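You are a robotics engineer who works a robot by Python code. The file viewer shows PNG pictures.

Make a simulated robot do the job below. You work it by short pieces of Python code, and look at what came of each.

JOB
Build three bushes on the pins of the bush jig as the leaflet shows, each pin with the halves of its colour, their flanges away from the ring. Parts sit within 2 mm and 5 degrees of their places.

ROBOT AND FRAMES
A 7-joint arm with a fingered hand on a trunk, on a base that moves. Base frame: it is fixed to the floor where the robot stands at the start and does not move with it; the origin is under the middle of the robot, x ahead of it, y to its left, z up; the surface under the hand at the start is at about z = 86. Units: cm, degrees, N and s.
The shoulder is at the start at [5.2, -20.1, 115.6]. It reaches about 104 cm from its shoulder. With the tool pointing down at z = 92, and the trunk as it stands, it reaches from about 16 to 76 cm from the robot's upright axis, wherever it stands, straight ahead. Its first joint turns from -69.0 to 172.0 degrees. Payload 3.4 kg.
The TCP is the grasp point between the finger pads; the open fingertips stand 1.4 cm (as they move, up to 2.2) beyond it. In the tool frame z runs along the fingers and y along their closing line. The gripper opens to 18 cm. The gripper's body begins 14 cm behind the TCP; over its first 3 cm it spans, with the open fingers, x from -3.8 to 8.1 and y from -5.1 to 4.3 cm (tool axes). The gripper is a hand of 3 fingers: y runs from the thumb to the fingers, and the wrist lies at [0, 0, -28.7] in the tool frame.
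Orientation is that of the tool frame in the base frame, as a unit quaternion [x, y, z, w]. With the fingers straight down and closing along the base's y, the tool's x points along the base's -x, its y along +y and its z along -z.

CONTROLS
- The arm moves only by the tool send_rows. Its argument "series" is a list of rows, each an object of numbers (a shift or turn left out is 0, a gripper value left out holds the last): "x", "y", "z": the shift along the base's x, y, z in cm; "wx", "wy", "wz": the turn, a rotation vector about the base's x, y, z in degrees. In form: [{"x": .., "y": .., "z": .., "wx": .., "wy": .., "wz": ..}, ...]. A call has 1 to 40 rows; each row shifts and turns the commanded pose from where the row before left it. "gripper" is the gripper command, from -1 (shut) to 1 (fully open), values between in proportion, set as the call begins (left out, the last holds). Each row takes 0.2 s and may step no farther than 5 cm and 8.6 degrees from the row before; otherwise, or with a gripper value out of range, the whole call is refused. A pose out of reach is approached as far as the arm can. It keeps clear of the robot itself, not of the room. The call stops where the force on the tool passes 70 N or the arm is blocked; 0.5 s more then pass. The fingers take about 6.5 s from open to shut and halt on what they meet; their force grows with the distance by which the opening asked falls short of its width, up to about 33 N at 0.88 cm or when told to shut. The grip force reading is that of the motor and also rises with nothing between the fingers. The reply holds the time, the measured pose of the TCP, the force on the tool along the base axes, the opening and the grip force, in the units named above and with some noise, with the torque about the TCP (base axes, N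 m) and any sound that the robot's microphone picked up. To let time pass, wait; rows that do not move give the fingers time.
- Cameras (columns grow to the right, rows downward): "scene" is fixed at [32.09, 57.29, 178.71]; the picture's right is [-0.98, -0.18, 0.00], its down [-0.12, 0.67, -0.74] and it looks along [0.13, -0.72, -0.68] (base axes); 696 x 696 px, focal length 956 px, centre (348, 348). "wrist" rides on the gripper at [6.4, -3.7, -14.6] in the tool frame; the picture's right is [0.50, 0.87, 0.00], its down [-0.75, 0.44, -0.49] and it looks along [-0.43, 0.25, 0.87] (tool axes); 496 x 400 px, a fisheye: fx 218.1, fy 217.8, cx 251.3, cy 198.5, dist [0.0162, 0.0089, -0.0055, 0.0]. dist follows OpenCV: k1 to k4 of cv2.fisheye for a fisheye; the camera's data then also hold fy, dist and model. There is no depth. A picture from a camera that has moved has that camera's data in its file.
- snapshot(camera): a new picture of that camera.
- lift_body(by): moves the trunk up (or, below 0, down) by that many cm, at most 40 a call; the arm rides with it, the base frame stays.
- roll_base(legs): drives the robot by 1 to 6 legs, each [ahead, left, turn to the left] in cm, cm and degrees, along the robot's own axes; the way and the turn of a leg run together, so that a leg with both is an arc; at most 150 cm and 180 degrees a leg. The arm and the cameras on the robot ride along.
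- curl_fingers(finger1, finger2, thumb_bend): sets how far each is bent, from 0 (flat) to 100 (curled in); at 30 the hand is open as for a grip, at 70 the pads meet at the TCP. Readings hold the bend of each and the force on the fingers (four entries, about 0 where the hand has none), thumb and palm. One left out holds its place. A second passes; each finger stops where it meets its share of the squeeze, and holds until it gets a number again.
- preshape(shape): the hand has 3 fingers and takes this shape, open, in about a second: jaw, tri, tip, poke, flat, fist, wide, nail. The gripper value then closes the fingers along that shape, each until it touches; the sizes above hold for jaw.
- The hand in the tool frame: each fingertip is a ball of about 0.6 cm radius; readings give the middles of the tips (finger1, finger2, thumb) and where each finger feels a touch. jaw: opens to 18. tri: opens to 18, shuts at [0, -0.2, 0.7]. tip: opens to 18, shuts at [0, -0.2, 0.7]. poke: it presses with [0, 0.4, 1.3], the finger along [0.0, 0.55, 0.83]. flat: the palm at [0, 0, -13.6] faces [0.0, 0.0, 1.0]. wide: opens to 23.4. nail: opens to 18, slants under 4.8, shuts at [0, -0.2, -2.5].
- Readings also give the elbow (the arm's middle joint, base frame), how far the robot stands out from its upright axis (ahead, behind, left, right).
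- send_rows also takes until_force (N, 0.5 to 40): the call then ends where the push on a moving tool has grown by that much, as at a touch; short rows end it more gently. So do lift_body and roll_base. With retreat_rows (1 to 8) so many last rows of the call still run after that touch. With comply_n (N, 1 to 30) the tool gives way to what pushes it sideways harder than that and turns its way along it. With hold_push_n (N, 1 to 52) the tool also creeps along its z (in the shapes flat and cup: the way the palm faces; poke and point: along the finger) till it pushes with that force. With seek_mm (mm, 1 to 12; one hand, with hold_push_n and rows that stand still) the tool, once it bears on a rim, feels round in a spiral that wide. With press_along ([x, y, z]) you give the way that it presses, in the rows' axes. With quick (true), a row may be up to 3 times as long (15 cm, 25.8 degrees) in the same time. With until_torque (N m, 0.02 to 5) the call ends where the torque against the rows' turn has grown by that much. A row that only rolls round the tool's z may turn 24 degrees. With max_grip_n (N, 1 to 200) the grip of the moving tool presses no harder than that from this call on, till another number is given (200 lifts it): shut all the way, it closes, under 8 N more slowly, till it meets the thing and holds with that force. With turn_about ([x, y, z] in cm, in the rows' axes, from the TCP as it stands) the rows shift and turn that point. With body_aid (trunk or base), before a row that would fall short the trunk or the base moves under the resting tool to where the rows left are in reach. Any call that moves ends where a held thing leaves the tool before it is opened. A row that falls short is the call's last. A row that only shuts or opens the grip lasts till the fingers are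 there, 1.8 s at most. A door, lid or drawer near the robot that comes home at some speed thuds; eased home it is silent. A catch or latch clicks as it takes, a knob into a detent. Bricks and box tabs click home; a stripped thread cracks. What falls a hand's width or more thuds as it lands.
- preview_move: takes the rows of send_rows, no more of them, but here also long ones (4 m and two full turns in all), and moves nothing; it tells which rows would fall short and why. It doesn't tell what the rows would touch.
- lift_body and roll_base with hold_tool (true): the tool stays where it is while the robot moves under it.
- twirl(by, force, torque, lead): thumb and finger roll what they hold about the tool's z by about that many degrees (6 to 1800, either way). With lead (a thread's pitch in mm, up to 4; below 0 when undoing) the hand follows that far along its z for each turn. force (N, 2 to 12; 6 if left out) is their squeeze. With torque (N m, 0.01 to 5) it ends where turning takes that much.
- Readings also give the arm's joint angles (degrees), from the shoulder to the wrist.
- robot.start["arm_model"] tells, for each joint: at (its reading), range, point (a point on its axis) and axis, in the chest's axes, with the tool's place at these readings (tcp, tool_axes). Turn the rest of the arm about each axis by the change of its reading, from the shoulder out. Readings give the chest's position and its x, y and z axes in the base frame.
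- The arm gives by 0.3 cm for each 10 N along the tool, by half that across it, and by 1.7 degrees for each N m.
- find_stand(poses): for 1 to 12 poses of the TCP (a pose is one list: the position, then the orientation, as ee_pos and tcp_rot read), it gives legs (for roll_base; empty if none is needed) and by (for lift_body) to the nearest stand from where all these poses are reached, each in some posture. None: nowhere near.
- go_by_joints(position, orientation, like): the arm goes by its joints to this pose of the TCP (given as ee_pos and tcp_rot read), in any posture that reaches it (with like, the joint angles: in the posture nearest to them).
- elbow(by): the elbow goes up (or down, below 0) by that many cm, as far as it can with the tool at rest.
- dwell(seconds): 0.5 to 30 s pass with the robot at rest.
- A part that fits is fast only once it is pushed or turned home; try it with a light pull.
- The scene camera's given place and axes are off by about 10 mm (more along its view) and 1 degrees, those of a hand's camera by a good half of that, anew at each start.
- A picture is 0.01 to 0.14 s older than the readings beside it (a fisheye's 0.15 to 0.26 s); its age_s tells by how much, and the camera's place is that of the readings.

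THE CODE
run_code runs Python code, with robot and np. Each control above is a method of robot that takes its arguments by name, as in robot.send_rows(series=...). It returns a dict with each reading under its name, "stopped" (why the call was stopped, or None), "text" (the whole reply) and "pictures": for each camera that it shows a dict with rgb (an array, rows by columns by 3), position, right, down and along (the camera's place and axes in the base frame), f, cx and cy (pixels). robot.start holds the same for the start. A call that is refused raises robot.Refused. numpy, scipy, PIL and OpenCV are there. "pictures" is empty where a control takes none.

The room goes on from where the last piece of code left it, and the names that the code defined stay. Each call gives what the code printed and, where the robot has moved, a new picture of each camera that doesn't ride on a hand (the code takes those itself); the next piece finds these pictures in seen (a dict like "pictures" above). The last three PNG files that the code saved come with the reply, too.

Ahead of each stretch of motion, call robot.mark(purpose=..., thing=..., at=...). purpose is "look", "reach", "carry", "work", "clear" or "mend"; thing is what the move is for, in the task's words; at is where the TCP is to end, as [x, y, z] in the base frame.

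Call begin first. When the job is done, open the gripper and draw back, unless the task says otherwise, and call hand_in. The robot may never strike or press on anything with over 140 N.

Request:
begin()

```text
The code runs in /workdir/runs/start0.
clock: 0.0
ee_pos: [40.77, -28.08, 119.34]
tcp_rot: [0.0, 1.0, 0.001, 0.0]
force: [-0.2, -0.5, -0.6]
wrist_torque: [-0.04, -0.01, -0.01]
finger_gap: 17.98
grasp_force: 0.0
shape: jaw
bend: [30.0, 30.0, 30.0]
finger forces: [0.0, 0.1, 0.0, 0.1, 0.0, 0.0]
fingertips: [[8.31, 4.91, 0.63], [-8.3, 4.78, 0.81], [-0.03, -9.65, 0.74]]
joint angles: [5.5, 141.0, 15.5, 102.0, -37.8, 89.6, 109.6]
elbow: [8.65, -43.71, 146.25]
trunk travel left (down, up): [-26.4, 27.8]
robot x, y, heading: [0.02, -0.08, 0.3]
stands out: [50.1, 25.5, 23.7, 52.6]
chest position: [3.49, -0.53, 115.79]
chest axes: [[0.994, 0.0005, -0.1093], [0.0, 1.0, 0.0047], [0.1093, -0.0046, 0.994]]
at 0 s; pictures: scene
```

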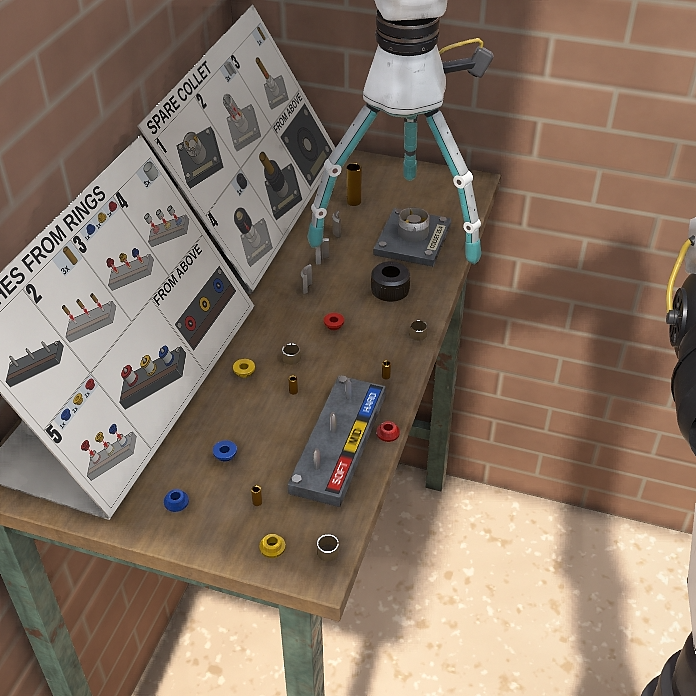

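```python
from PIL import Image
import cv2, json
print({k:(v if k not in('pictures',) else list(v)) for k,v in robot.start.items()})
s=robot.snapshot(camera='scene'); w=robot.snapshot(camera='wrist')
S0=s['pictures']['scene']; W0=w['pictures']['wrist']
print({k:v for k,v in S0.items() if k!='rgb'}); print({k:v for k,v in W0.items() if k!='rgb'})
def crop(im,box,sc,name):
    a=Image.fromarray(np.asarray(im).astype(np.uint8)).crop(box)
    a=a.resize((int(a.width*sc),int(a.height*sc)),Image.BICUBIC); a.save(name)
crop(S0['rgb'],(0,130,260,520),3.5,'a.png')
crop(S0['rgb'],(150,290,450,590),4,'b.png')
crop(W0['rgb'],(0,0,496,400),2.5,'c.png')
```

```text
{'stopped': None, 'text': 'clock: 0.0\nee_pos: [40.77, -28.08, 119.34]\ntcp_rot: [0.0, 1.0, 0.001, 0.0]\nforce: [-0.2, -0.5, -0.6]\nwrist_torque: [-0.04, -0.01, -0.01]\nfinger_gap: 17.98\ngrasp_force: 0.0\nshape: jaw\nbend: [30.0, 30.0, 30.0]\nfinger forces: [0.0, 0.1, 0.0, 0.1, 0.0, 0.0]\nfingertips: [[8.31, 4.91, 0.63], [-8.3, 4.78, 0.81], [-0.03, -9.65, 0.74]]\njoint angles: [5.5, 141.0, 15.5, 102.0, -37.8, 89.6, 109.6]\nelbow: [8.65, -43.71, 146.25]\ntrunk travel left (down, up): [-26.4, 27.8]\nrobot x, y, heading: [0.02, -0.08, 0.3]\nstands out: [50.1, 25.5, 23.7, 52.6]\nchest position: [3.49, -0.53, 115.79]\nchest axes: [[0.994, 0.0005, -0.1093], [0.0, 1.0, 0.0047], [0.1093, -0.0046, 0.994]]', 'clock': 0.0, 'ee_pos': [40.77, -28.08, 119.34], 'tcp_rot': [0.0, 1.0, 0.001, 0.0], 'force': [-0.2, -0.5, -0.6], 'wrist_torque': [-0.04, -0.01, -0.01], 'finger_gap': 17.98, 'grasp_force': 0.0, 'shape': 'jaw', 'bend': [30.0, 30.0, 30.0], 'finger forces': [0.0, 0.1, 0.0, 0.1, 0.0, 0.0], 'fingertips': [[8.31, 4.91, 0.63], [-8.3, 4.78, 0.81], [-0.03, -9.65, 0.74]], 'joint angles': [5.5, 141.0, 15.5, 102.0, -37.8, 89.6, 109.6], 'elbow':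 [8.65, -43.71, 146.25], 'trunk travel left (down, up)': [-26.4, 27.8], 'robot x, y, heading': [0.02, -0.08, 0.3], 'stands out': [50.1, 25.5, 23.7, 52.6], 'chest position': [3.49, -0.53, 115.79], 'chest axes': [[0.994, 0.0005, -0.1093], [0.0, 1.0, 0.0047], [0.1093, -0.0046, 0.994]], 'pictures': ['scene', 'wrist'], 'arm_model': {'at': [5.52, 140.97, 15.51, 101.99, -37.81, 89.55, 109.6], 'range': [[-66.0, 170.0], [-23.0, 147.0], [-147.0, 147.0], [2.0, 144.0], [-164.0, 164.0], [-115.0, 115.0], [-172.0, 172.0]], 'point': [[1.73, -12.07, 0.09], [1.73, -19.56, 0.13], [0.84, -26.79, 9.09], [1.8, -42.98, 30.83], [12.85, -41.01, 34.51], [33.3, -26.69, 36.5], [33.91, -26.74, 31.03]], 'axis': [[-0.0005, -1.0, 0.0046], [-0.9951, 0.0001, -0.0984], [-0.0768, -0.6261, 0.7759], [-0.3254, 0.7513, 0.5741], [0.9378, 0.334, 0.0945], [-0.3311, 0.9425, -0.045], [0.1115, -0.0083, -0.9937]], 'slides': [False, False, False, False, False, False, False], 'tcp': [36.5, -26.93, 7.95], 'tool_axes': [[-0.9938, 0.0015, -0.1115], [0.0024, 1.0, -0.0081], [0.1115, -0.0083, -0.9937]]}}
{'position': array([ 32.09,  57.29, 178.71]), 'right': array([-0.9839, -0.1786,  0.    ]), 'down': array([-0.121 ,  0.6669, -0.7353]), 'along': array([ 0.1313, -0.7235, -0.6778]), 'f': 956.1, 'cx': 348.0, 'cy': 348.0, 'age_s': 0.09}
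{'position': array([ 34.62, -31.72, 133.9 ]), 'right': array([-0.4989,  0.8667,  0.0027]), 'down': array([0.755 , 0.4332, 0.4921]), 'along': array([ 0.4254,  0.2475, -0.8705]), 'f': 218.1, 'cx': 251.3, 'cy': 198.5, 'fy': 217.8, 'dist': array([ 0.0162,  0.0089, -0.0055,  0.    ]), 'model': 'fisheye', 'age_s': 0.229}
at 0 s; pictures: a.png, b.png, c.png
```

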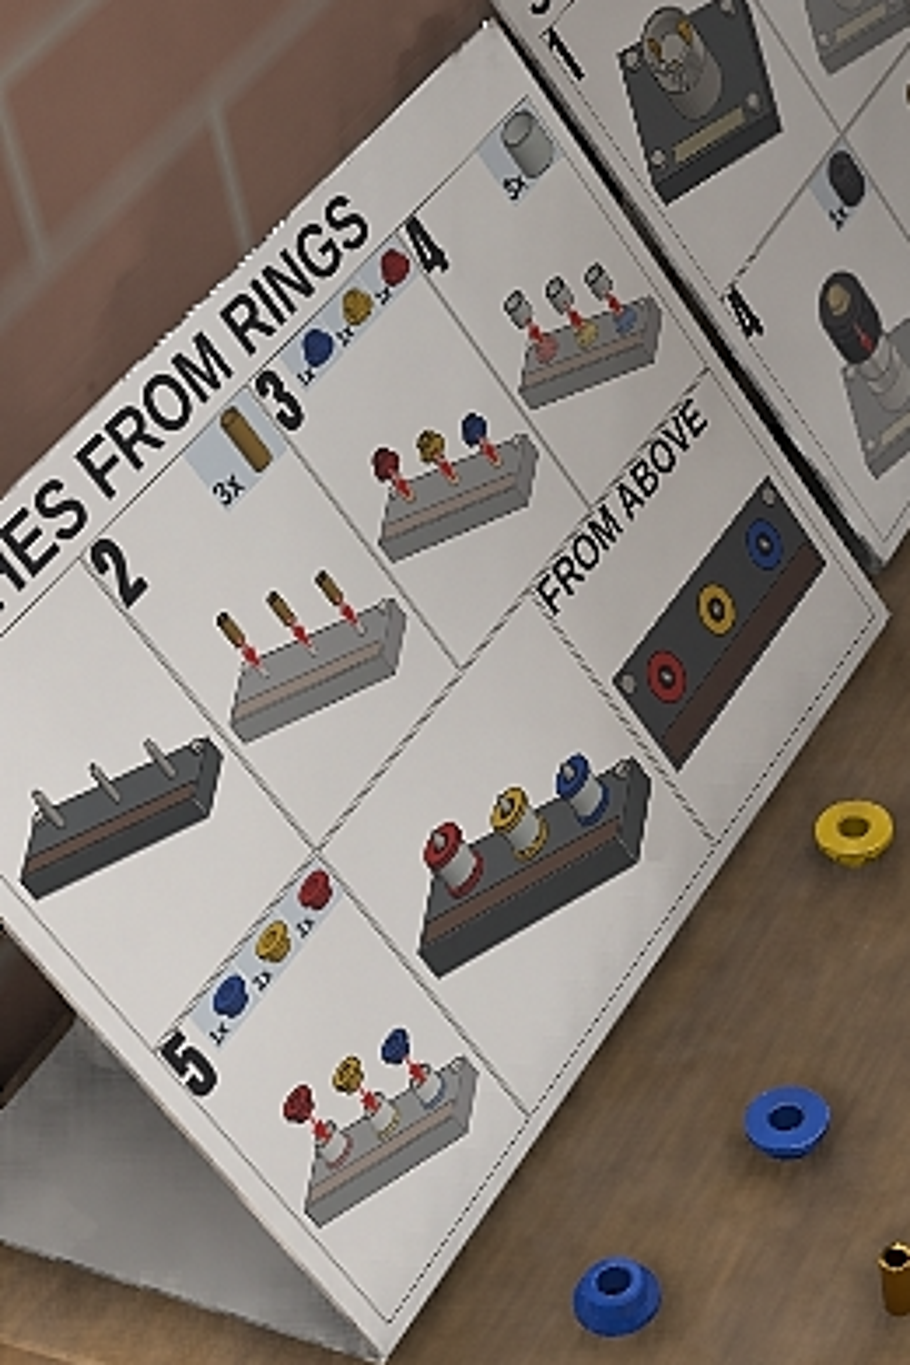

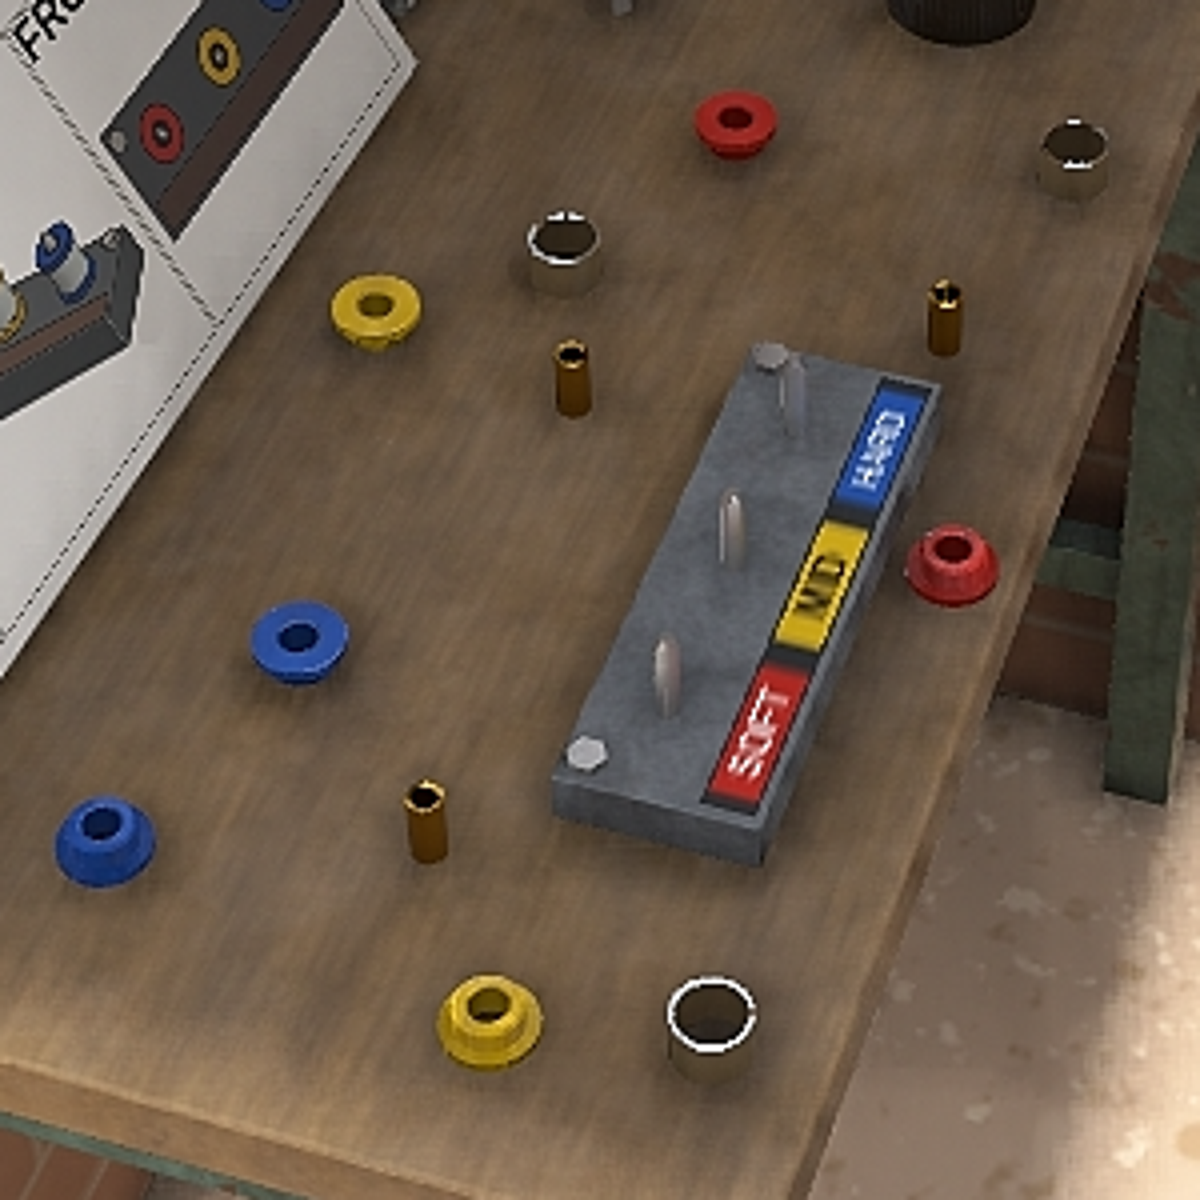

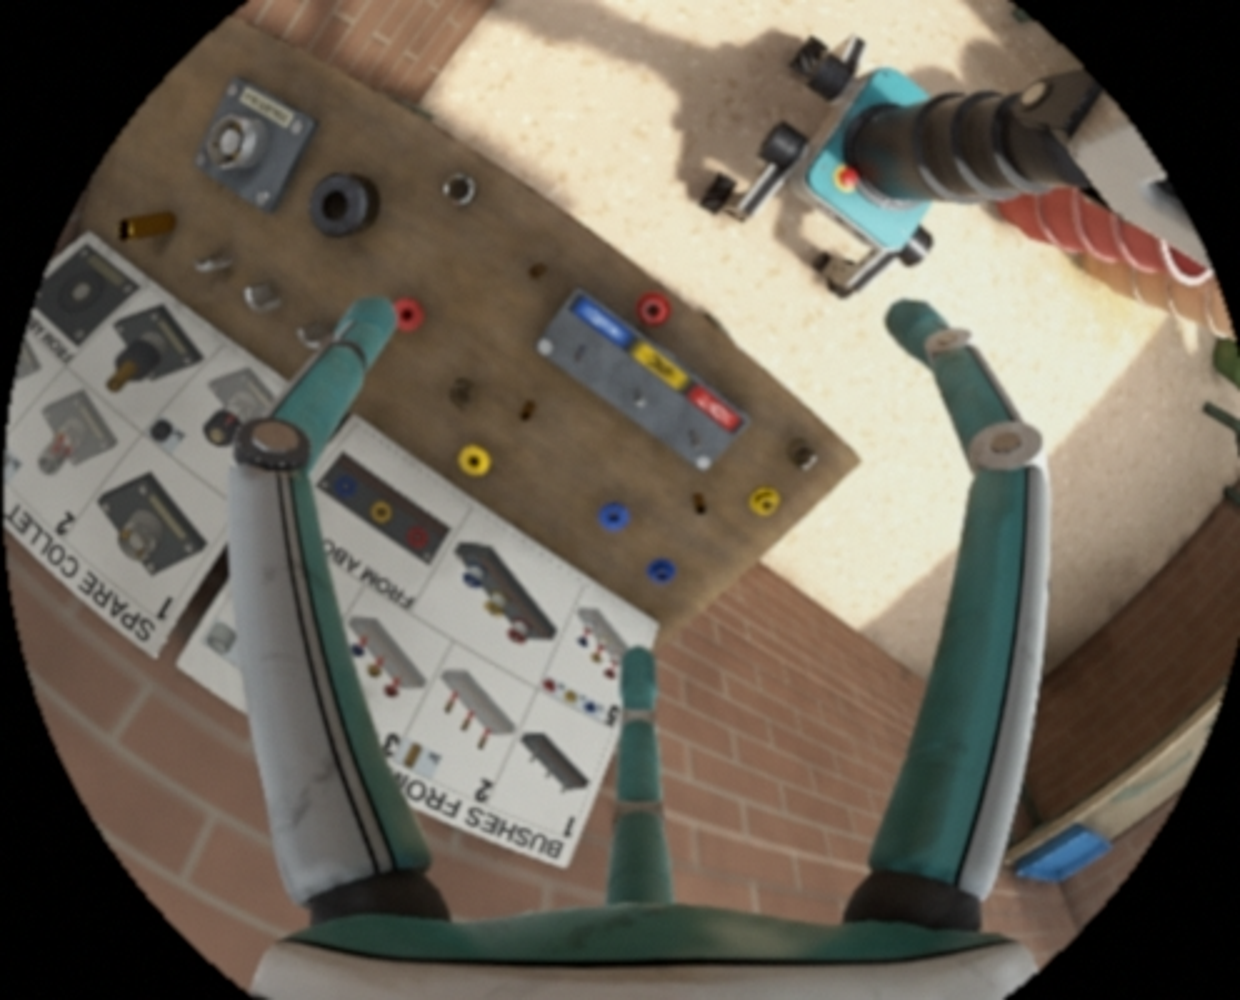

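```python
import time
from scipy.spatial.transform import Rotation as Rot
from scipy.optimize import least_squares
def avg(cam,n=6):
    ims=[];ps=[]
    for i in range(n):
        r=robot.snapshot(camera=cam); p=r['pictures'][cam]; ims.append(p['rgb'].astype(float)); ps.append((p,r))
    P=dict(ps[-1][0]); P['rgb']=np.mean(ims,0)
    for k in('position','right','down','along'): P[k]=np.mean([p[0][k] for p in ps],0)
    P['reads']=[{k:v for k,v in p[1].items() if k not in('pictures',)} for p in ps]
    return P
t=time.time()
S0=avg('scene',12); W0=avg('wrist',8)
print(time.time()-t, W0['reads'][-1])
def ray(P,u,v):
    if P.get('model')=='fisheye':
        x=(u-P['cx'])/P['f']; y=(v-P['cy'])/P['fy']; td=np.hypot(x,y); th=td; k=P['dist']
        for i in range(20): th=td/(1+k[0]*th**2+k[1]*th**4+k[2]*th**6+k[3]*th**8)
        d=np.array([np.sin(th)*x/max(td,1e-9),np.sin(th)*y/max(td,1e-9),np.cos(th)])
    else:
        d=np.array([(u-P['cx'])/P['f'],(v-P['cy'])/P['f'],1.])
    d=d[0]*P['right']+d[1]*P['down']+d[2]*P['along']
    return d/np.linalg.norm(d)
def onz(P,u,v,z):
    d=ray(P,u,v); return P['position']+d*(z-P['position'][2])/d[2]
def proj(P,X):
    X=np.asarray(X,float)-P['position']; x=X@P['right']; y=X@P['down']; z=X@P['along']
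    if P.get('model')=='fisheye':
        r=np.hypot(x,y); th=np.arctan2(r,z); k=P['dist']; td=th*(1+k[0]*th**2+k[1]*th**4+k[2]*th**6+k[3]*th**8); s=td/np.maximum(r,1e-9)
        return np.stack([P['cx']+P['f']*x*s,P['cy']+P['fy']*y*s],-1)
    return np.stack([P['cx']+P['f']*x/z,P['cy']+P['f']*y/z],-1)
crop(S0['rgb'],(280,350,410,520),7,'a.png')
crop(S0['rgb'],(150,430,350,570),6,'b.png')
crop(S0['rgb'],(220,300,440,410),6,'c.png')
```

```text
7.919042348861694 {'stopped': None, 'text': 'taken', 'taken': ''}
at 0 s; pictures: a.png, b.png, c.png
```

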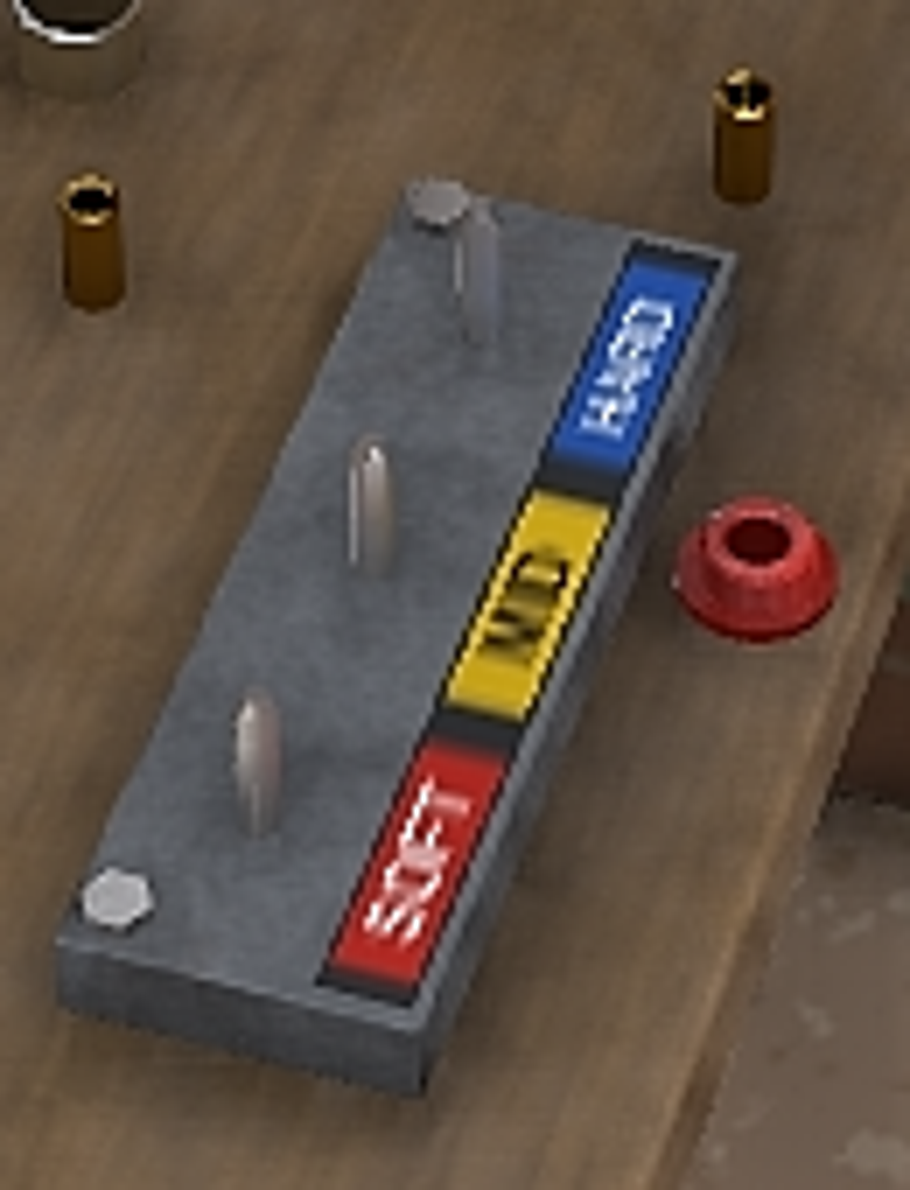

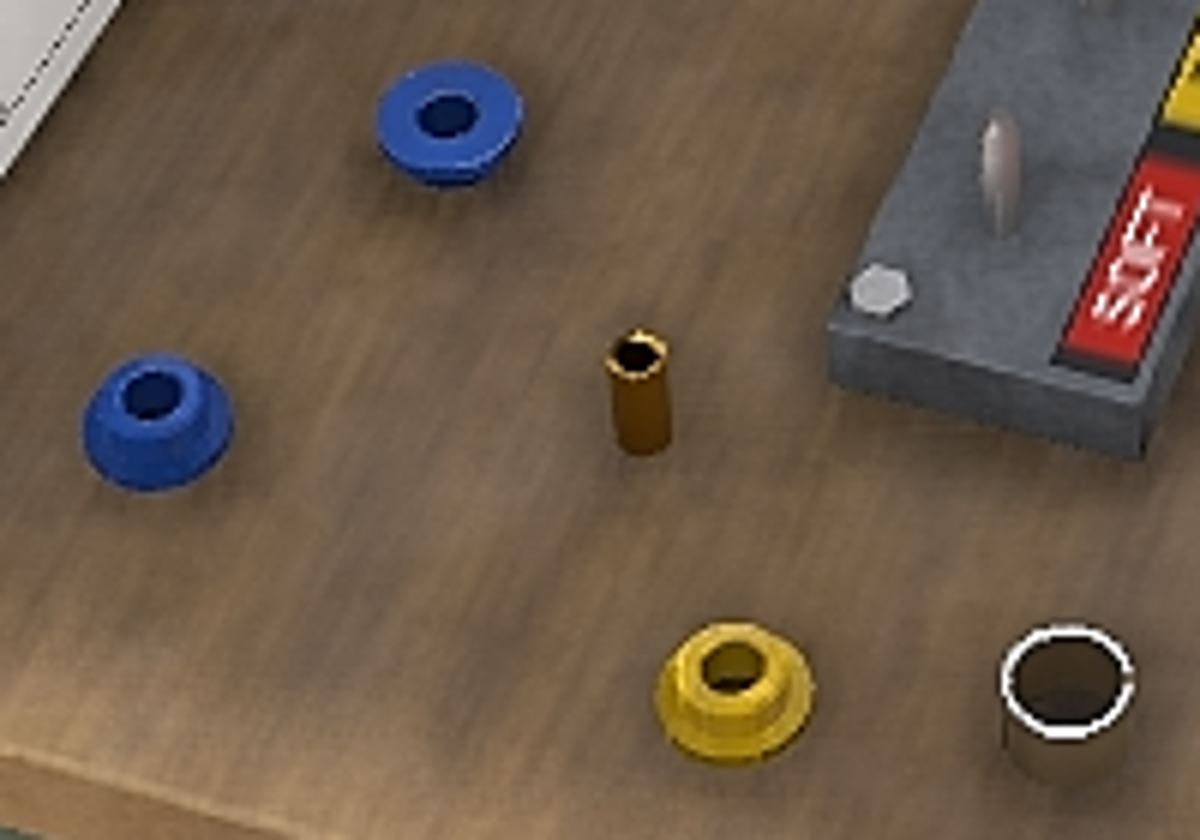

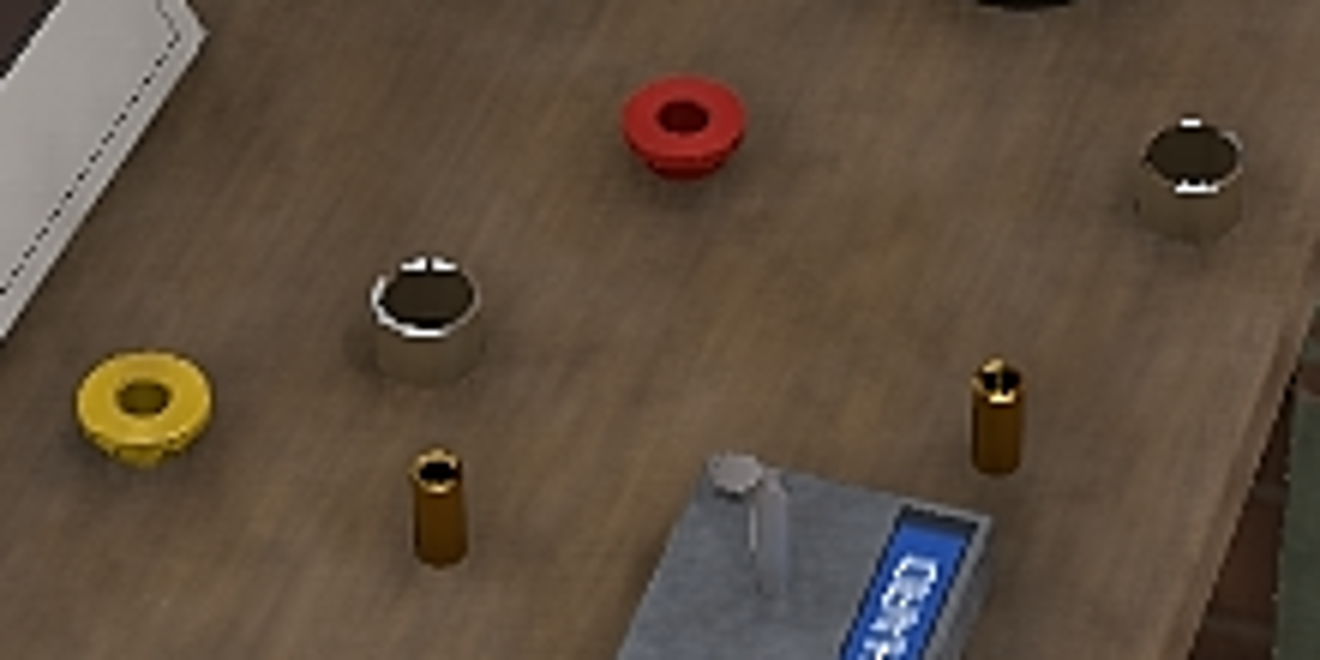

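```python
A=lambda x,y:(280+x/7,350+y/7); B=lambda x,y:(150+x/6,430+y/6); C=lambda x,y:(220+x/6,300+y/6)
SF=dict(slB=A(91,198),slC=A(745,94),boltF=A(438,201),boltN=A(116,897),pinB=A(478,207),pinY=A(371,445),pinR=A(256,697),
 loR=A(758,540),upB=B(448,116),loB=B(153,395),slA=B(637,354),loY=B(733,666),riA=B(1067,681),upY=C(144,397),riB=C(426,297),upR=C(684,117),riC=C(1192,156))
H=dict(sl=2.4,bo=2.2,pi=5,lo=1.2,up=1.2,ri=1.8)
for k,v in SF.items():
    X=onz(S0,*v,86+H[k[:2]]); print(k,X.round(2),proj(W0,X).round(1), 'cm/px',round(((X-S0['position'])@S0['along'])/956,3))
for n,v in dict(slB=A(95,288),slC=A(741,182),slA=B(643,433),jigN1=A(58,1000),jigN2=A(422,1097)).items(): print(n,onz(S0,*v,86).round(2))
crop(W0['rgb'],(150,60,260,200),8,'a.png')
crop(W0['rgb'],(220,110,350,250),8,'b.png')
crop(S0['rgb'],(0,150,250,500),4,'c.png')
```

```text
slB [ 55.8  -31.86  88.4 ] [203.8 170.1] cm/px 0.135
slC [ 43.85 -36.98  88.4 ] [206.3 112.9] cm/px 0.137
boltF [ 49.25 -33.17  88.2 ] [211.1 142.7] cm/px 0.135
boltN [ 51.61 -15.21  88.2 ] [275.6 187.8] cm/px 0.122
pinB [ 47.96 -30.35  91.  ] [223.8 147.2] cm/px 0.131
pinY [ 48.76 -24.    91.  ] [249.  164.7] cm/px 0.126
pinR [ 49.59 -17.76  91.  ] [272.1 181.2] cm/px 0.121
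loR [ 41.98 -26.43  87.2 ] [255.  127.8] cm/px 0.13
upB [ 61.8  -18.97  87.2 ] [240.9 210.5] cm/px 0.127
loB [ 65.63 -10.71  87.2 ] [260.9 233.4] cm/px 0.121
slA [ 55.98 -12.55  88.4 ] [275.  206.8] cm/px 0.12
loY [52.57 -6.36 87.2 ] [301.9 204.6] cm/px 0.116
riA [46.07 -6.75 87.8 ] [316.7 185.2] cm/px 0.115
upY [ 63.31 -34.17  87.2 ] [184.3 188.9] cm/px 0.138
riB [ 57.5  -38.02  87.8 ] [177.9 163.4] cm/px 0.14
upR [ 52.92 -46.06  87.2 ] [155.7 130.8] cm/px 0.146
riC [ 40.53 -46.16  87.8 ] [175.9  80.2] cm/px 0.144
slB [ 55.8 -31.8  86. ]
slC [ 43.86 -36.97  86.  ]
slA [ 55.99 -12.44  86.  ]
jigN1 [ 52.58 -14.52  86.  ]
jigN2 [ 45.9  -13.57  86.  ]
at 0 s; pictures: a.png, b.png, c.png
```

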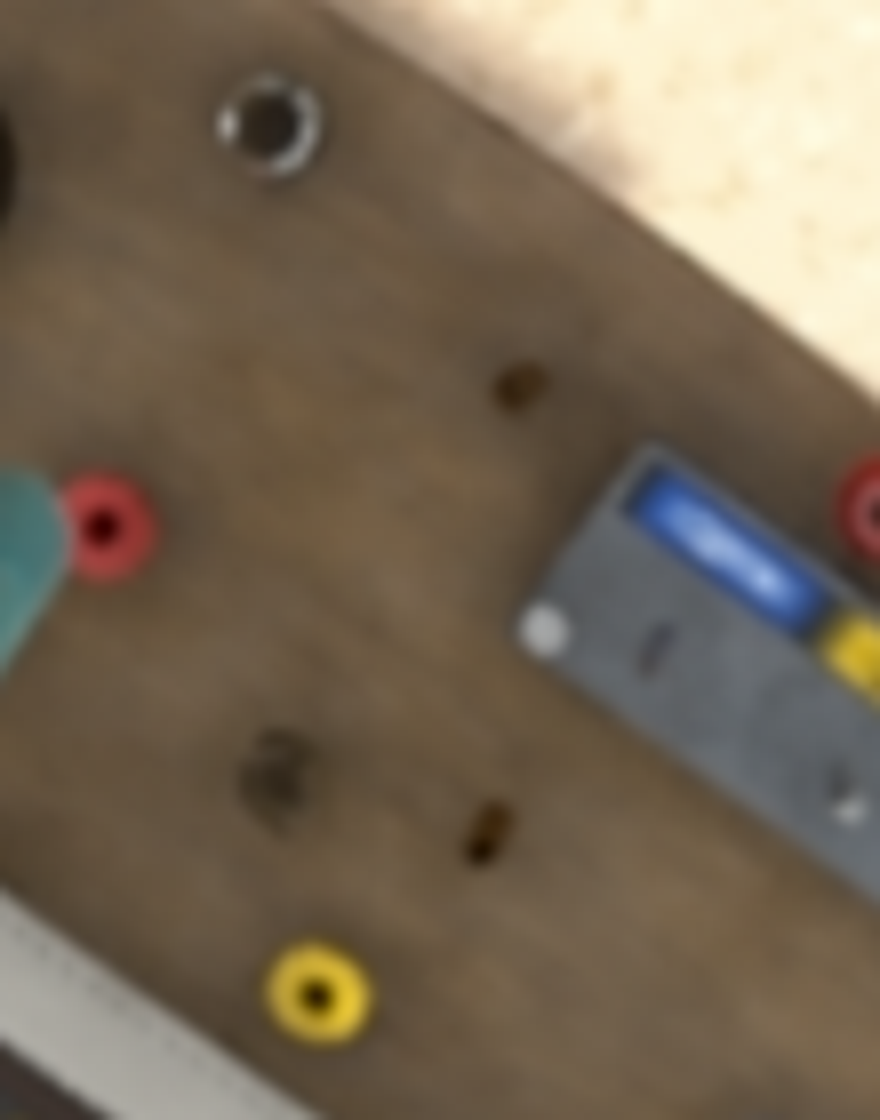

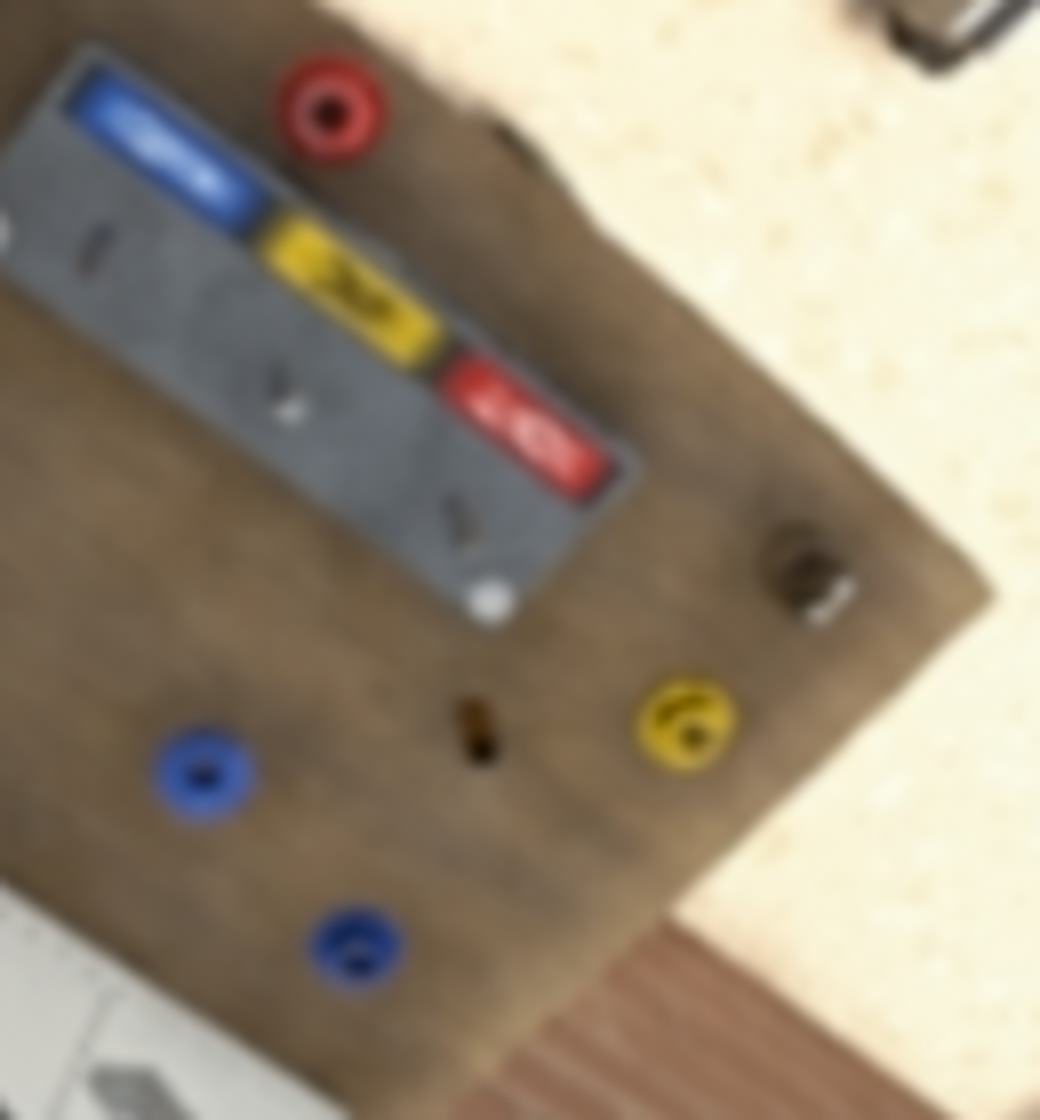

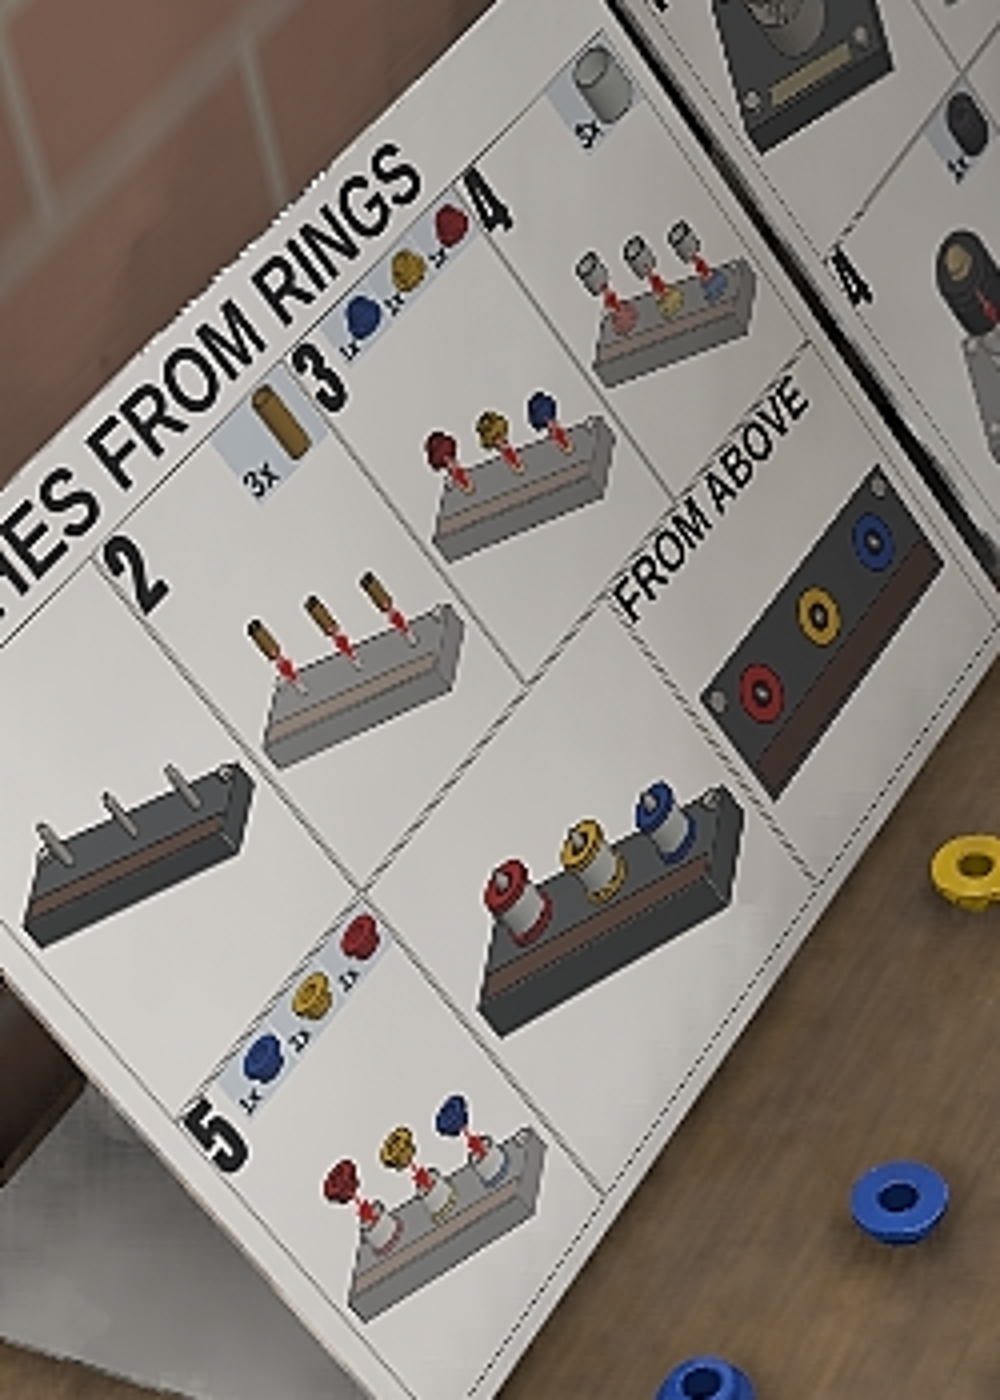

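```python
print({k:v for k,v in robot.start['pictures']['wrist'].items() if k!='rgb'})
for i in range(3):
    p=robot.snapshot(camera='wrist')['pictures']['wrist']; print(p['position'],p['right'],p['along'])
import os; print(os.listdir('.'))
for uv in [(110,517),(253,308),(248,292)]: print(onz(S0,*uv,86).round(1))
def tri(Ps,uvs):
    Am=np.zeros((3,3));b=np.zeros(3)
    for P,uv in zip(Ps,uvs):
        d=ray(P,*uv);M=np.eye(3)-np.outer(d,d);Am+=M;b+=M@P['position']
    return np.linalg.solve(Am,b)
print('leaflet top',tri([S0,W0],[(139,136),(177/2.5,664/2.5)]), 'bottom',tri([S0,W0],[(253,308),(354/2.5,417/2.5)]))
crop(W0['rgb'],(120,105,180,165),10,'a.png')
crop(W0['rgb'],(340,105,400,165),10,'b.png')
crop(W0['rgb'],(225,245,285,305),10,'c.png')
R0=Rot.from_quat(robot.start['tcp_rot'])
for t in [[8.31,4.8,0.7],[-8.31,4.8,0.7],[0,-9.6,0.7]]:
    X=np.array(robot.start['ee_pos'])+R0.apply(t); print(X.round(2),proj(W0,X).round(1),proj(S0,X).round(1))
```

```text
{'position': array([ 34.62, -31.72, 133.9 ]), 'right': array([-0.4989,  0.8667,  0.0027]), 'down': array([0.755 , 0.4332, 0.4921]), 'along': array([ 0.4254,  0.2475, -0.8705]), 'f': 218.1, 'cx': 251.3, 'cy': 198.5, 'fy': 217.8, 'dist': array([ 0.0162,  0.0089, -0.0055,  0.    ]), 'model': 'fisheye', 'age_s': 0.229}
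[ 34.62 -31.72 133.9 ] [-0.4989  0.8667  0.0027] [ 0.4254  0.2475 -0.8705]
[ 34.62 -31.72 133.9 ] [-0.4989  0.8667  0.0027] [ 0.4254  0.2475 -0.8705]
[ 34.62 -31.72 133.9 ] [-0.4989  0.8667  0.0027] [ 0.4254  0.2475 -0.8705]
['now.json', '.link', '.new', 'a.png', '.mark', 'c.png', '.shown', 'printed.txt', 'pics', 'b.png']
[72.8 -7.1 86. ]
[ 65.6 -47.8  86. ]
[ 67.3 -51.4  86. ]
leaflet top [ 80.58461206 -51.02772356 110.84910718] bottom [ 64.83234611 -47.17754106  85.93455632]
[ 32.46 -23.28 118.65] [362.4 125.7] [483.4 255.2]
[ 49.08 -23.28 118.65] [251.9 267.8] [326.  238.2]
[ 40.77 -37.68 118.62] [141.1 125.9] [420.8 173.3]
at 0 s; pictures: a.png, b.png, c.png
```

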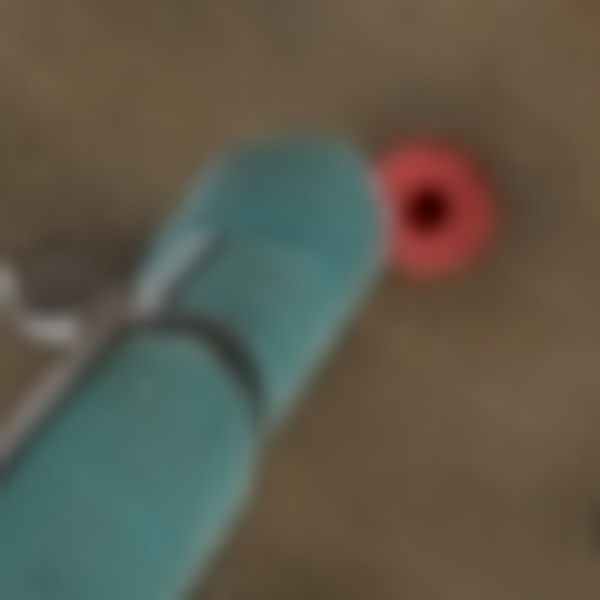

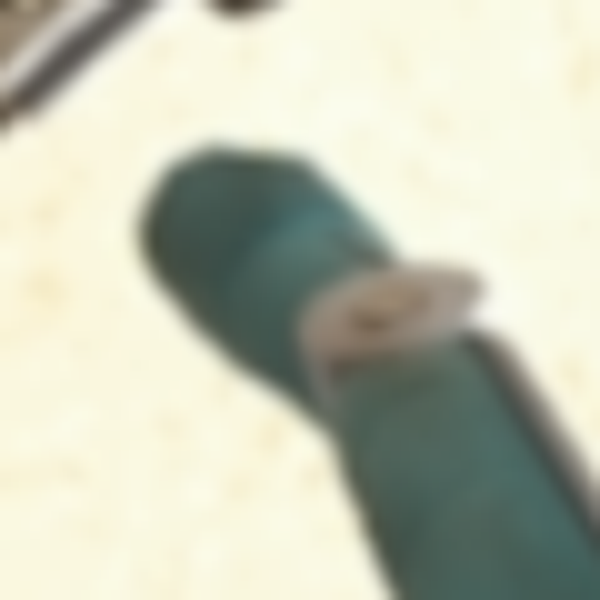

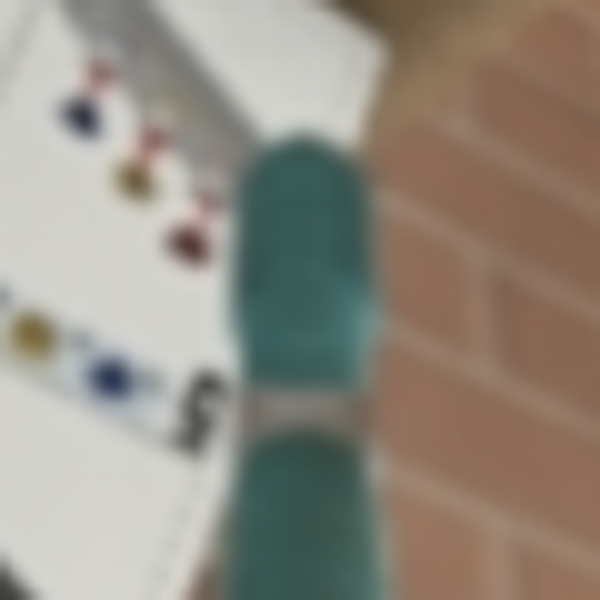

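```python
crop(S0['rgb'],(295,145,495,275),6,'a.png')
Wa=lambda x,y:(150+x/8,60+y/8); Wb=lambda x,y:(220+x/8,110+y/8)
WF0=dict(riC=Wa(270,126),upR=Wa(103,527),boltF=Wa(544,630),upY=Wa(318,994),slB=Wa(481,851),slC=Wa(512,391),loR=Wb(329,113),boltN=Wb(489,602),upB=Wb(204,775),loB=Wb(358,962),slA=Wb(483,749),loY=Wb(694,737))
def corr(P,p):
    Q=dict(P); M=np.stack([P['right'],P['down'],P['along']],1)
    U,_,Vt=np.linalg.svd(M); M=U@Vt
    Q['position']=P['position']+M@p[:3]; M2=M@Rot.from_rotvec(np.radians(p[3:6])).as_matrix()
    Q['right'],Q['down'],Q['along']=M2.T; return Q
W0['ee']=np.array(robot.start['ee_pos']); W0['q']=robot.start['tcp_rot']
tips0=W0['ee']+R0.apply([[8.31,4.8,0.7],[-8.31,4.8,0.7],[0,-9.6,0.7]])
tipobs=[('w',W0,tips0,np.array([(362.3,128),(255.3,265),(150.2,127)]),1.5),('s',S0,tips0,np.array([(473,256),(315,240.5),(410,173.5)]),1.5)]
views=[(W0,WF0)]
names=[k for k in SF]
def solve(verbose=True):
    def unpack(x): return x[:6],x[6:12],x[12],dict(zip(H,x[13:13+len(H)])),x[13+len(H):].reshape(-1,2)
    def pts(x):
        ps,pw,zt,h,xy=unpack(x); return {k:np.r_[xy[i],zt+h[k[:2]]] for i,k in enumerate(names)}
    def res(x):
        ps,pw,zt,h,xy=unpack(x); X=pts(x); r=[ps[:3]/[1,1,1.5],ps[3:]/1,pw[:3]/[.5,.5,.8],pw[3:]/.6,[(zt-ZT[0])/ZT[1]]]
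        r.append([(h[k]-H[k])/HS[k] for k in H]); r.append([(h['lo']-h['up'])/.02])
        Sc=corr(S0,ps)
        for k in names: r.append((proj(Sc,X[k])-SF[k])/(0.3 if k[:2]!='pi' else np.array([.4,1.])))
        for W,F in views:
            Wc=corr(W,pw)
            for k in F: r.append((proj(Wc,X[k])-F[k])/0.35)
        for c,P,T,uv,sg in tipobs: r.append(((proj(corr(P,pw if c=='w' else ps),T)-uv)/sg).ravel())
        for k,v,sg in direct: r.append((X[k][:2]-v)/sg)
        return np.concatenate(r)
    x0=np.r_[np.zeros(12),86,list(H.values()),np.concatenate([onz(S0,*SF[k],86+H[k[:2]])[:2] for k in names])]
    o=least_squares(res,x0,loss='soft_l1',f_scale=2); ps,pw,zt,h,xy=unpack(o.x); X=pts(o.x)
    sd=np.sqrt(np.diag(np.linalg.inv(o.jac.T@o.jac)))
    if verbose:
        print('ps',ps.round(2),'pw',pw.round(2),sd[6:12].round(2),'zt',round(zt,2),sd[12].round(2),{k:round(float(v),2) for k,v in h.items()},'cost',round(o.cost,1),len(o.fun))
        for i,k in enumerate(names): print(k,X[k].round(2),sd[13+len(H)+2*i:][:2].round(2),(proj(corr(S0,ps),X[k])-SF[k]).round(1),[(proj(corr(W,pw),X[k])-F[k]).round(1).tolist() for W,F in views if k in F])
        for c,P,T,uv,sg in tipobs: print(c,(proj(corr(P,pw if c=='w' else ps),T)-uv).round(1).tolist())
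    return ps,pw,zt,X
direct=[]; ZT=(86,.4); HS=dict(sl=.1,bo=.5,pi=.4,lo=.15,up=.15,ri=.15)
ps,pw,zt,X=solve()
```

```text
ps [ 0.22 -0.57 -0.01 -0.24  0.47  0.34] pw [-0.08  0.11 -0.73  0.1  -0.84 -0.37] [0.16 0.13 0.14 0.27 0.38 0.28] zt 86.21 0.29 {'sl': 2.47, 'bo': 2.3, 'pi': 5.0, 'lo': 1.15, 'up': 1.15, 'ri': 1.76} cost 5.4 90
slB [ 54.53 -31.9   88.68] [0.21 0.23] [-0.1  0.1] [[-0.0, -0.3]]
slC [ 42.55 -36.9   88.68] [0.16 0.22] [0. 0.] [[-0.0, 0.0]]
boltF [ 47.98 -33.14  88.52] [0.18 0.21] [-0.  -0.1] [[0.1, -0.0]]
boltN [ 50.53 -15.29  88.52] [0.2  0.21] [-0.1  0. ] [[0.1, -0.3]]
pinB [ 46.74 -30.42  91.21] [0.18 0.49] [-0.  0.] []
pinY [ 47.61 -24.11  91.21] [0.19 0.46] [-0. -0.] []
pinR [ 48.5  -17.9   91.21] [0.2  0.43] [-0. -0.] []
loR [ 40.81 -26.53  87.36] [0.16 0.2 ] [ 0.  -0.1] [[0.1, 0.1]]
upB [ 60.69 -19.25  87.36] [0.25 0.24] [ 0.  -0.1] [[0.1, 0.1]]
loB [ 64.6  -11.06  87.36] [0.29 0.26] [ 0.  -0.1] [[0.2, 0.1]]
slA [ 54.9  -12.7   88.68] [0.22 0.23] [0.1 0. ] [[-0.2, 0.2]]
loY [51.6  -6.59 87.36] [0.22 0.24] [-0.   0.1] [[-0.3, -0.2]]
riA [45.1  -6.93 87.97] [0.2  0.25] [-0.  0.] []
upY [ 62.01 -34.38  87.36] [0.26 0.27] [0.1 0. ] [[-0.0, 0.1]]
riB [ 56.18 -38.15  87.97] [0.23 0.3 ] [-0.  0.] []
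upR [ 51.52 -46.09  87.36] [0.22 0.29] [0.  0.1] [[-0.2, -0.0]]
riC [ 39.16 -46.12  87.97] [0.18 0.28] [ 0. -0.] [[0.0, 0.0]]
w [[0.2, 0.1], [0.1, 0.0], [-0.2, 0.1]]
s [[-0.2, 0.0], [0.4, -0.8], [0.0, 0.4]]
at 0 s; pictures: a.png
```

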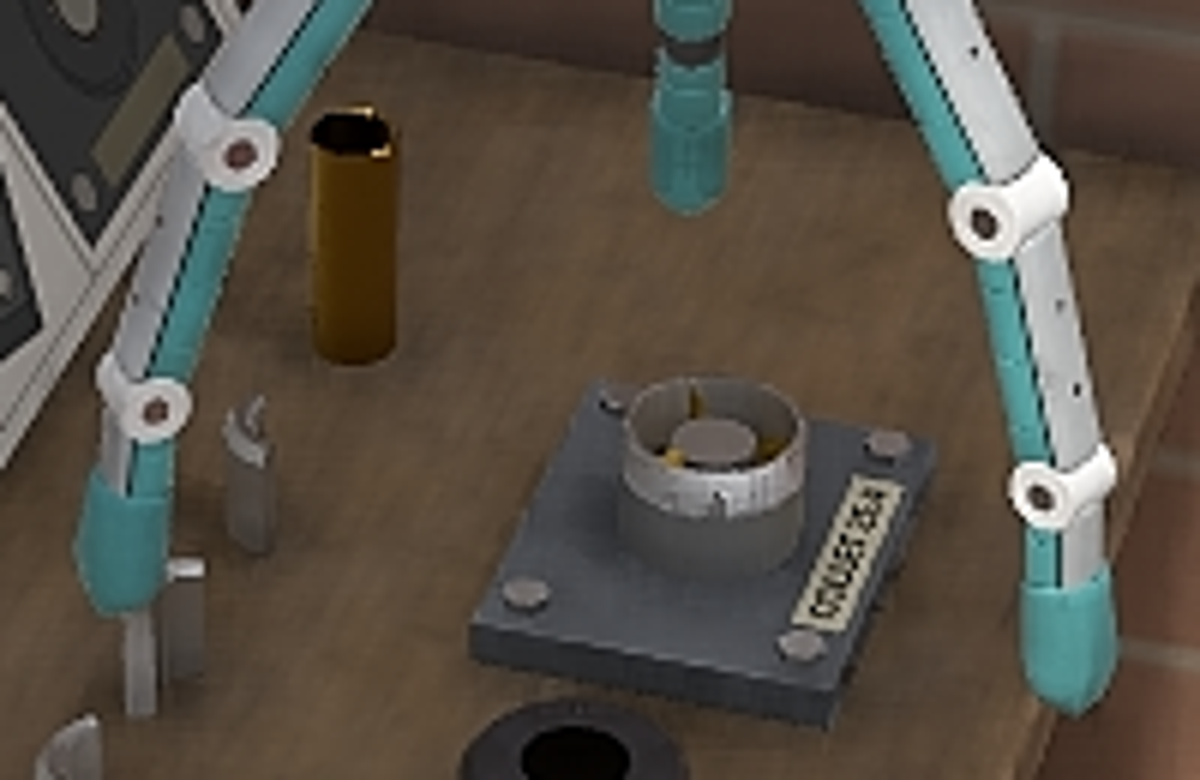

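```python
last=robot.start; LOG=[]
RD=Rot.from_quat([0,1,0,0])
def Rz(y): return Rot.from_euler('z',y,degrees=True)*RD
def show(r):
    global last; last=r; LOG.append({k:v for k,v in r.items() if k!='pictures'})
    e=(Rot.from_quat(r['tcp_rot'])*RD.inv()).as_rotvec(degrees=True).round(2)
    known={'stopped','text','clock','ee_pos','tcp_rot','force','wrist_torque','finger_gap','grasp_force','shape','bend','finger forces','fingertips','joint angles','elbow','trunk travel left (down, up)','robot x, y, heading','stands out','chest position','chest axes','pictures'}
    print('t',r['clock'],'stop',r['stopped'],'ee',r['ee_pos'],'rot',e,'F',r['force'],'gap',r['finger_gap'],'gf',r['grasp_force'],'ff',r['finger forces'],'tips',r['fingertips'],{k:v for k,v in r.items() if k not in known})
    return r
def rows_path(pts,rv,speed=14,nmin=3,n=None,rad=3.):
    # smooth path through way points, rounded corners, eased ends
    pts=[np.asarray(p,float) for p in pts]; c=[pts[0]]
    for a,b,d in zip(pts,pts[1:],pts[2:]):
        la,ld=np.linalg.norm(b-a),np.linalg.norm(d-b); ra=min(rad,la/2); rd=min(rad,ld/2)
        p0=b+(a-b)/la*ra; p2=b+(d-b)/ld*rd
        c+= [(1-t)**2*p0+2*t*(1-t)*b+t*t*p2 for t in np.linspace(0,1,12)]
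    c.append(pts[-1]); c=np.array(c); s=np.r_[0,np.cumsum(np.linalg.norm(np.diff(c,axis=0),axis=1)+1e-9)]
    if n is None: n=int(min(40,max(nmin,np.ceil(s[-1]/speed/0.2),np.ceil(np.linalg.norm(rv)/5))))
    u=(1-np.cos(np.pi*np.arange(n+1)/n))/2
    Pn=np.stack([np.interp(u*s[-1],s,c[:,i]) for i in range(3)],1)
    return [dict(zip(('x','y','z','wx','wy','wz'),map(float,np.r_[d,rv*du]))) for d,du in zip(np.diff(Pn,axis=0),np.diff(u))]
def move(*pts,yaw=None,gap=None,speed=14,n=None,nmin=3,rad=3.,start=None,**kw):
    p0=np.array(last['ee_pos']) if start is None else start
    rv=np.zeros(3) if yaw is None else (Rz(yaw)*Rot.from_quat(last['tcp_rot']).inv()).as_rotvec(degrees=True)
    rows=rows_path([p0,*pts],rv,speed,nmin,n,rad)
    if gap is not None: kw['gripper']=float(np.clip(gap/9-1,-1,1))
    return show(robot.send_rows(series=rows,**kw))
def wrist(n=5):
    W=avg('wrist',n); W['ee']=np.array(last['ee_pos']); W['q']=last['tcp_rot']; W['tips']=np.array(last['fingertips']); return W
tgt=[42.55,-36.9,97]
print(robot.preview_move(series=rows_path([last['ee_pos'],tgt,[42.55,-36.9,88]],np.zeros(3)))['text'])
robot.mark(purpose='reach',thing='brass sleeve for the blue pin',at=[42.55,-36.9,88.3])
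move(tgt,yaw=0,gap=2.8,n=24)
print(list(last['pictures']))
W1=wrist(); S1=avg('scene',5)
print(Rot.from_quat(W1['q']).inv().apply(W1['position']-W1['ee']),R0.inv().apply(W0['position']-W0['ee']))
crop(W1['rgb'],(0,0,496,400),2.5,'a.png')
crop(S1['rgb'],(320,220,450,400),6,'b.png')
```

```text
every row is in reach
fingertips at the last pose, as now bent (base frame): [[34.2, -31.9, 87.4], [50.8, -31.9, 87.4], [42.5, -46.3, 87.4]]
t 6.0 stop None ee [42.58, -36.8, 97.1] rot [0.11 0.11 0.  ] F [0.2, 0.2, -0.1] gap 2.71 gf 0.0 ff [0.0, 0.0, 0.0, 0.1, 0.0, 0.1] tips [[1.76, 1.01, 0.82], [-1.79, 1.03, 0.77], [0.04, -2.09, 0.69]] {"joints allow a turn about the tool's z of": [80.0, -290.0]}
[]
[  6.37897472  -3.71102528 -14.48472205] [  6.15        -3.61087275 -14.56725087]
at 6 s; pictures: scene, a.png, b.png
```

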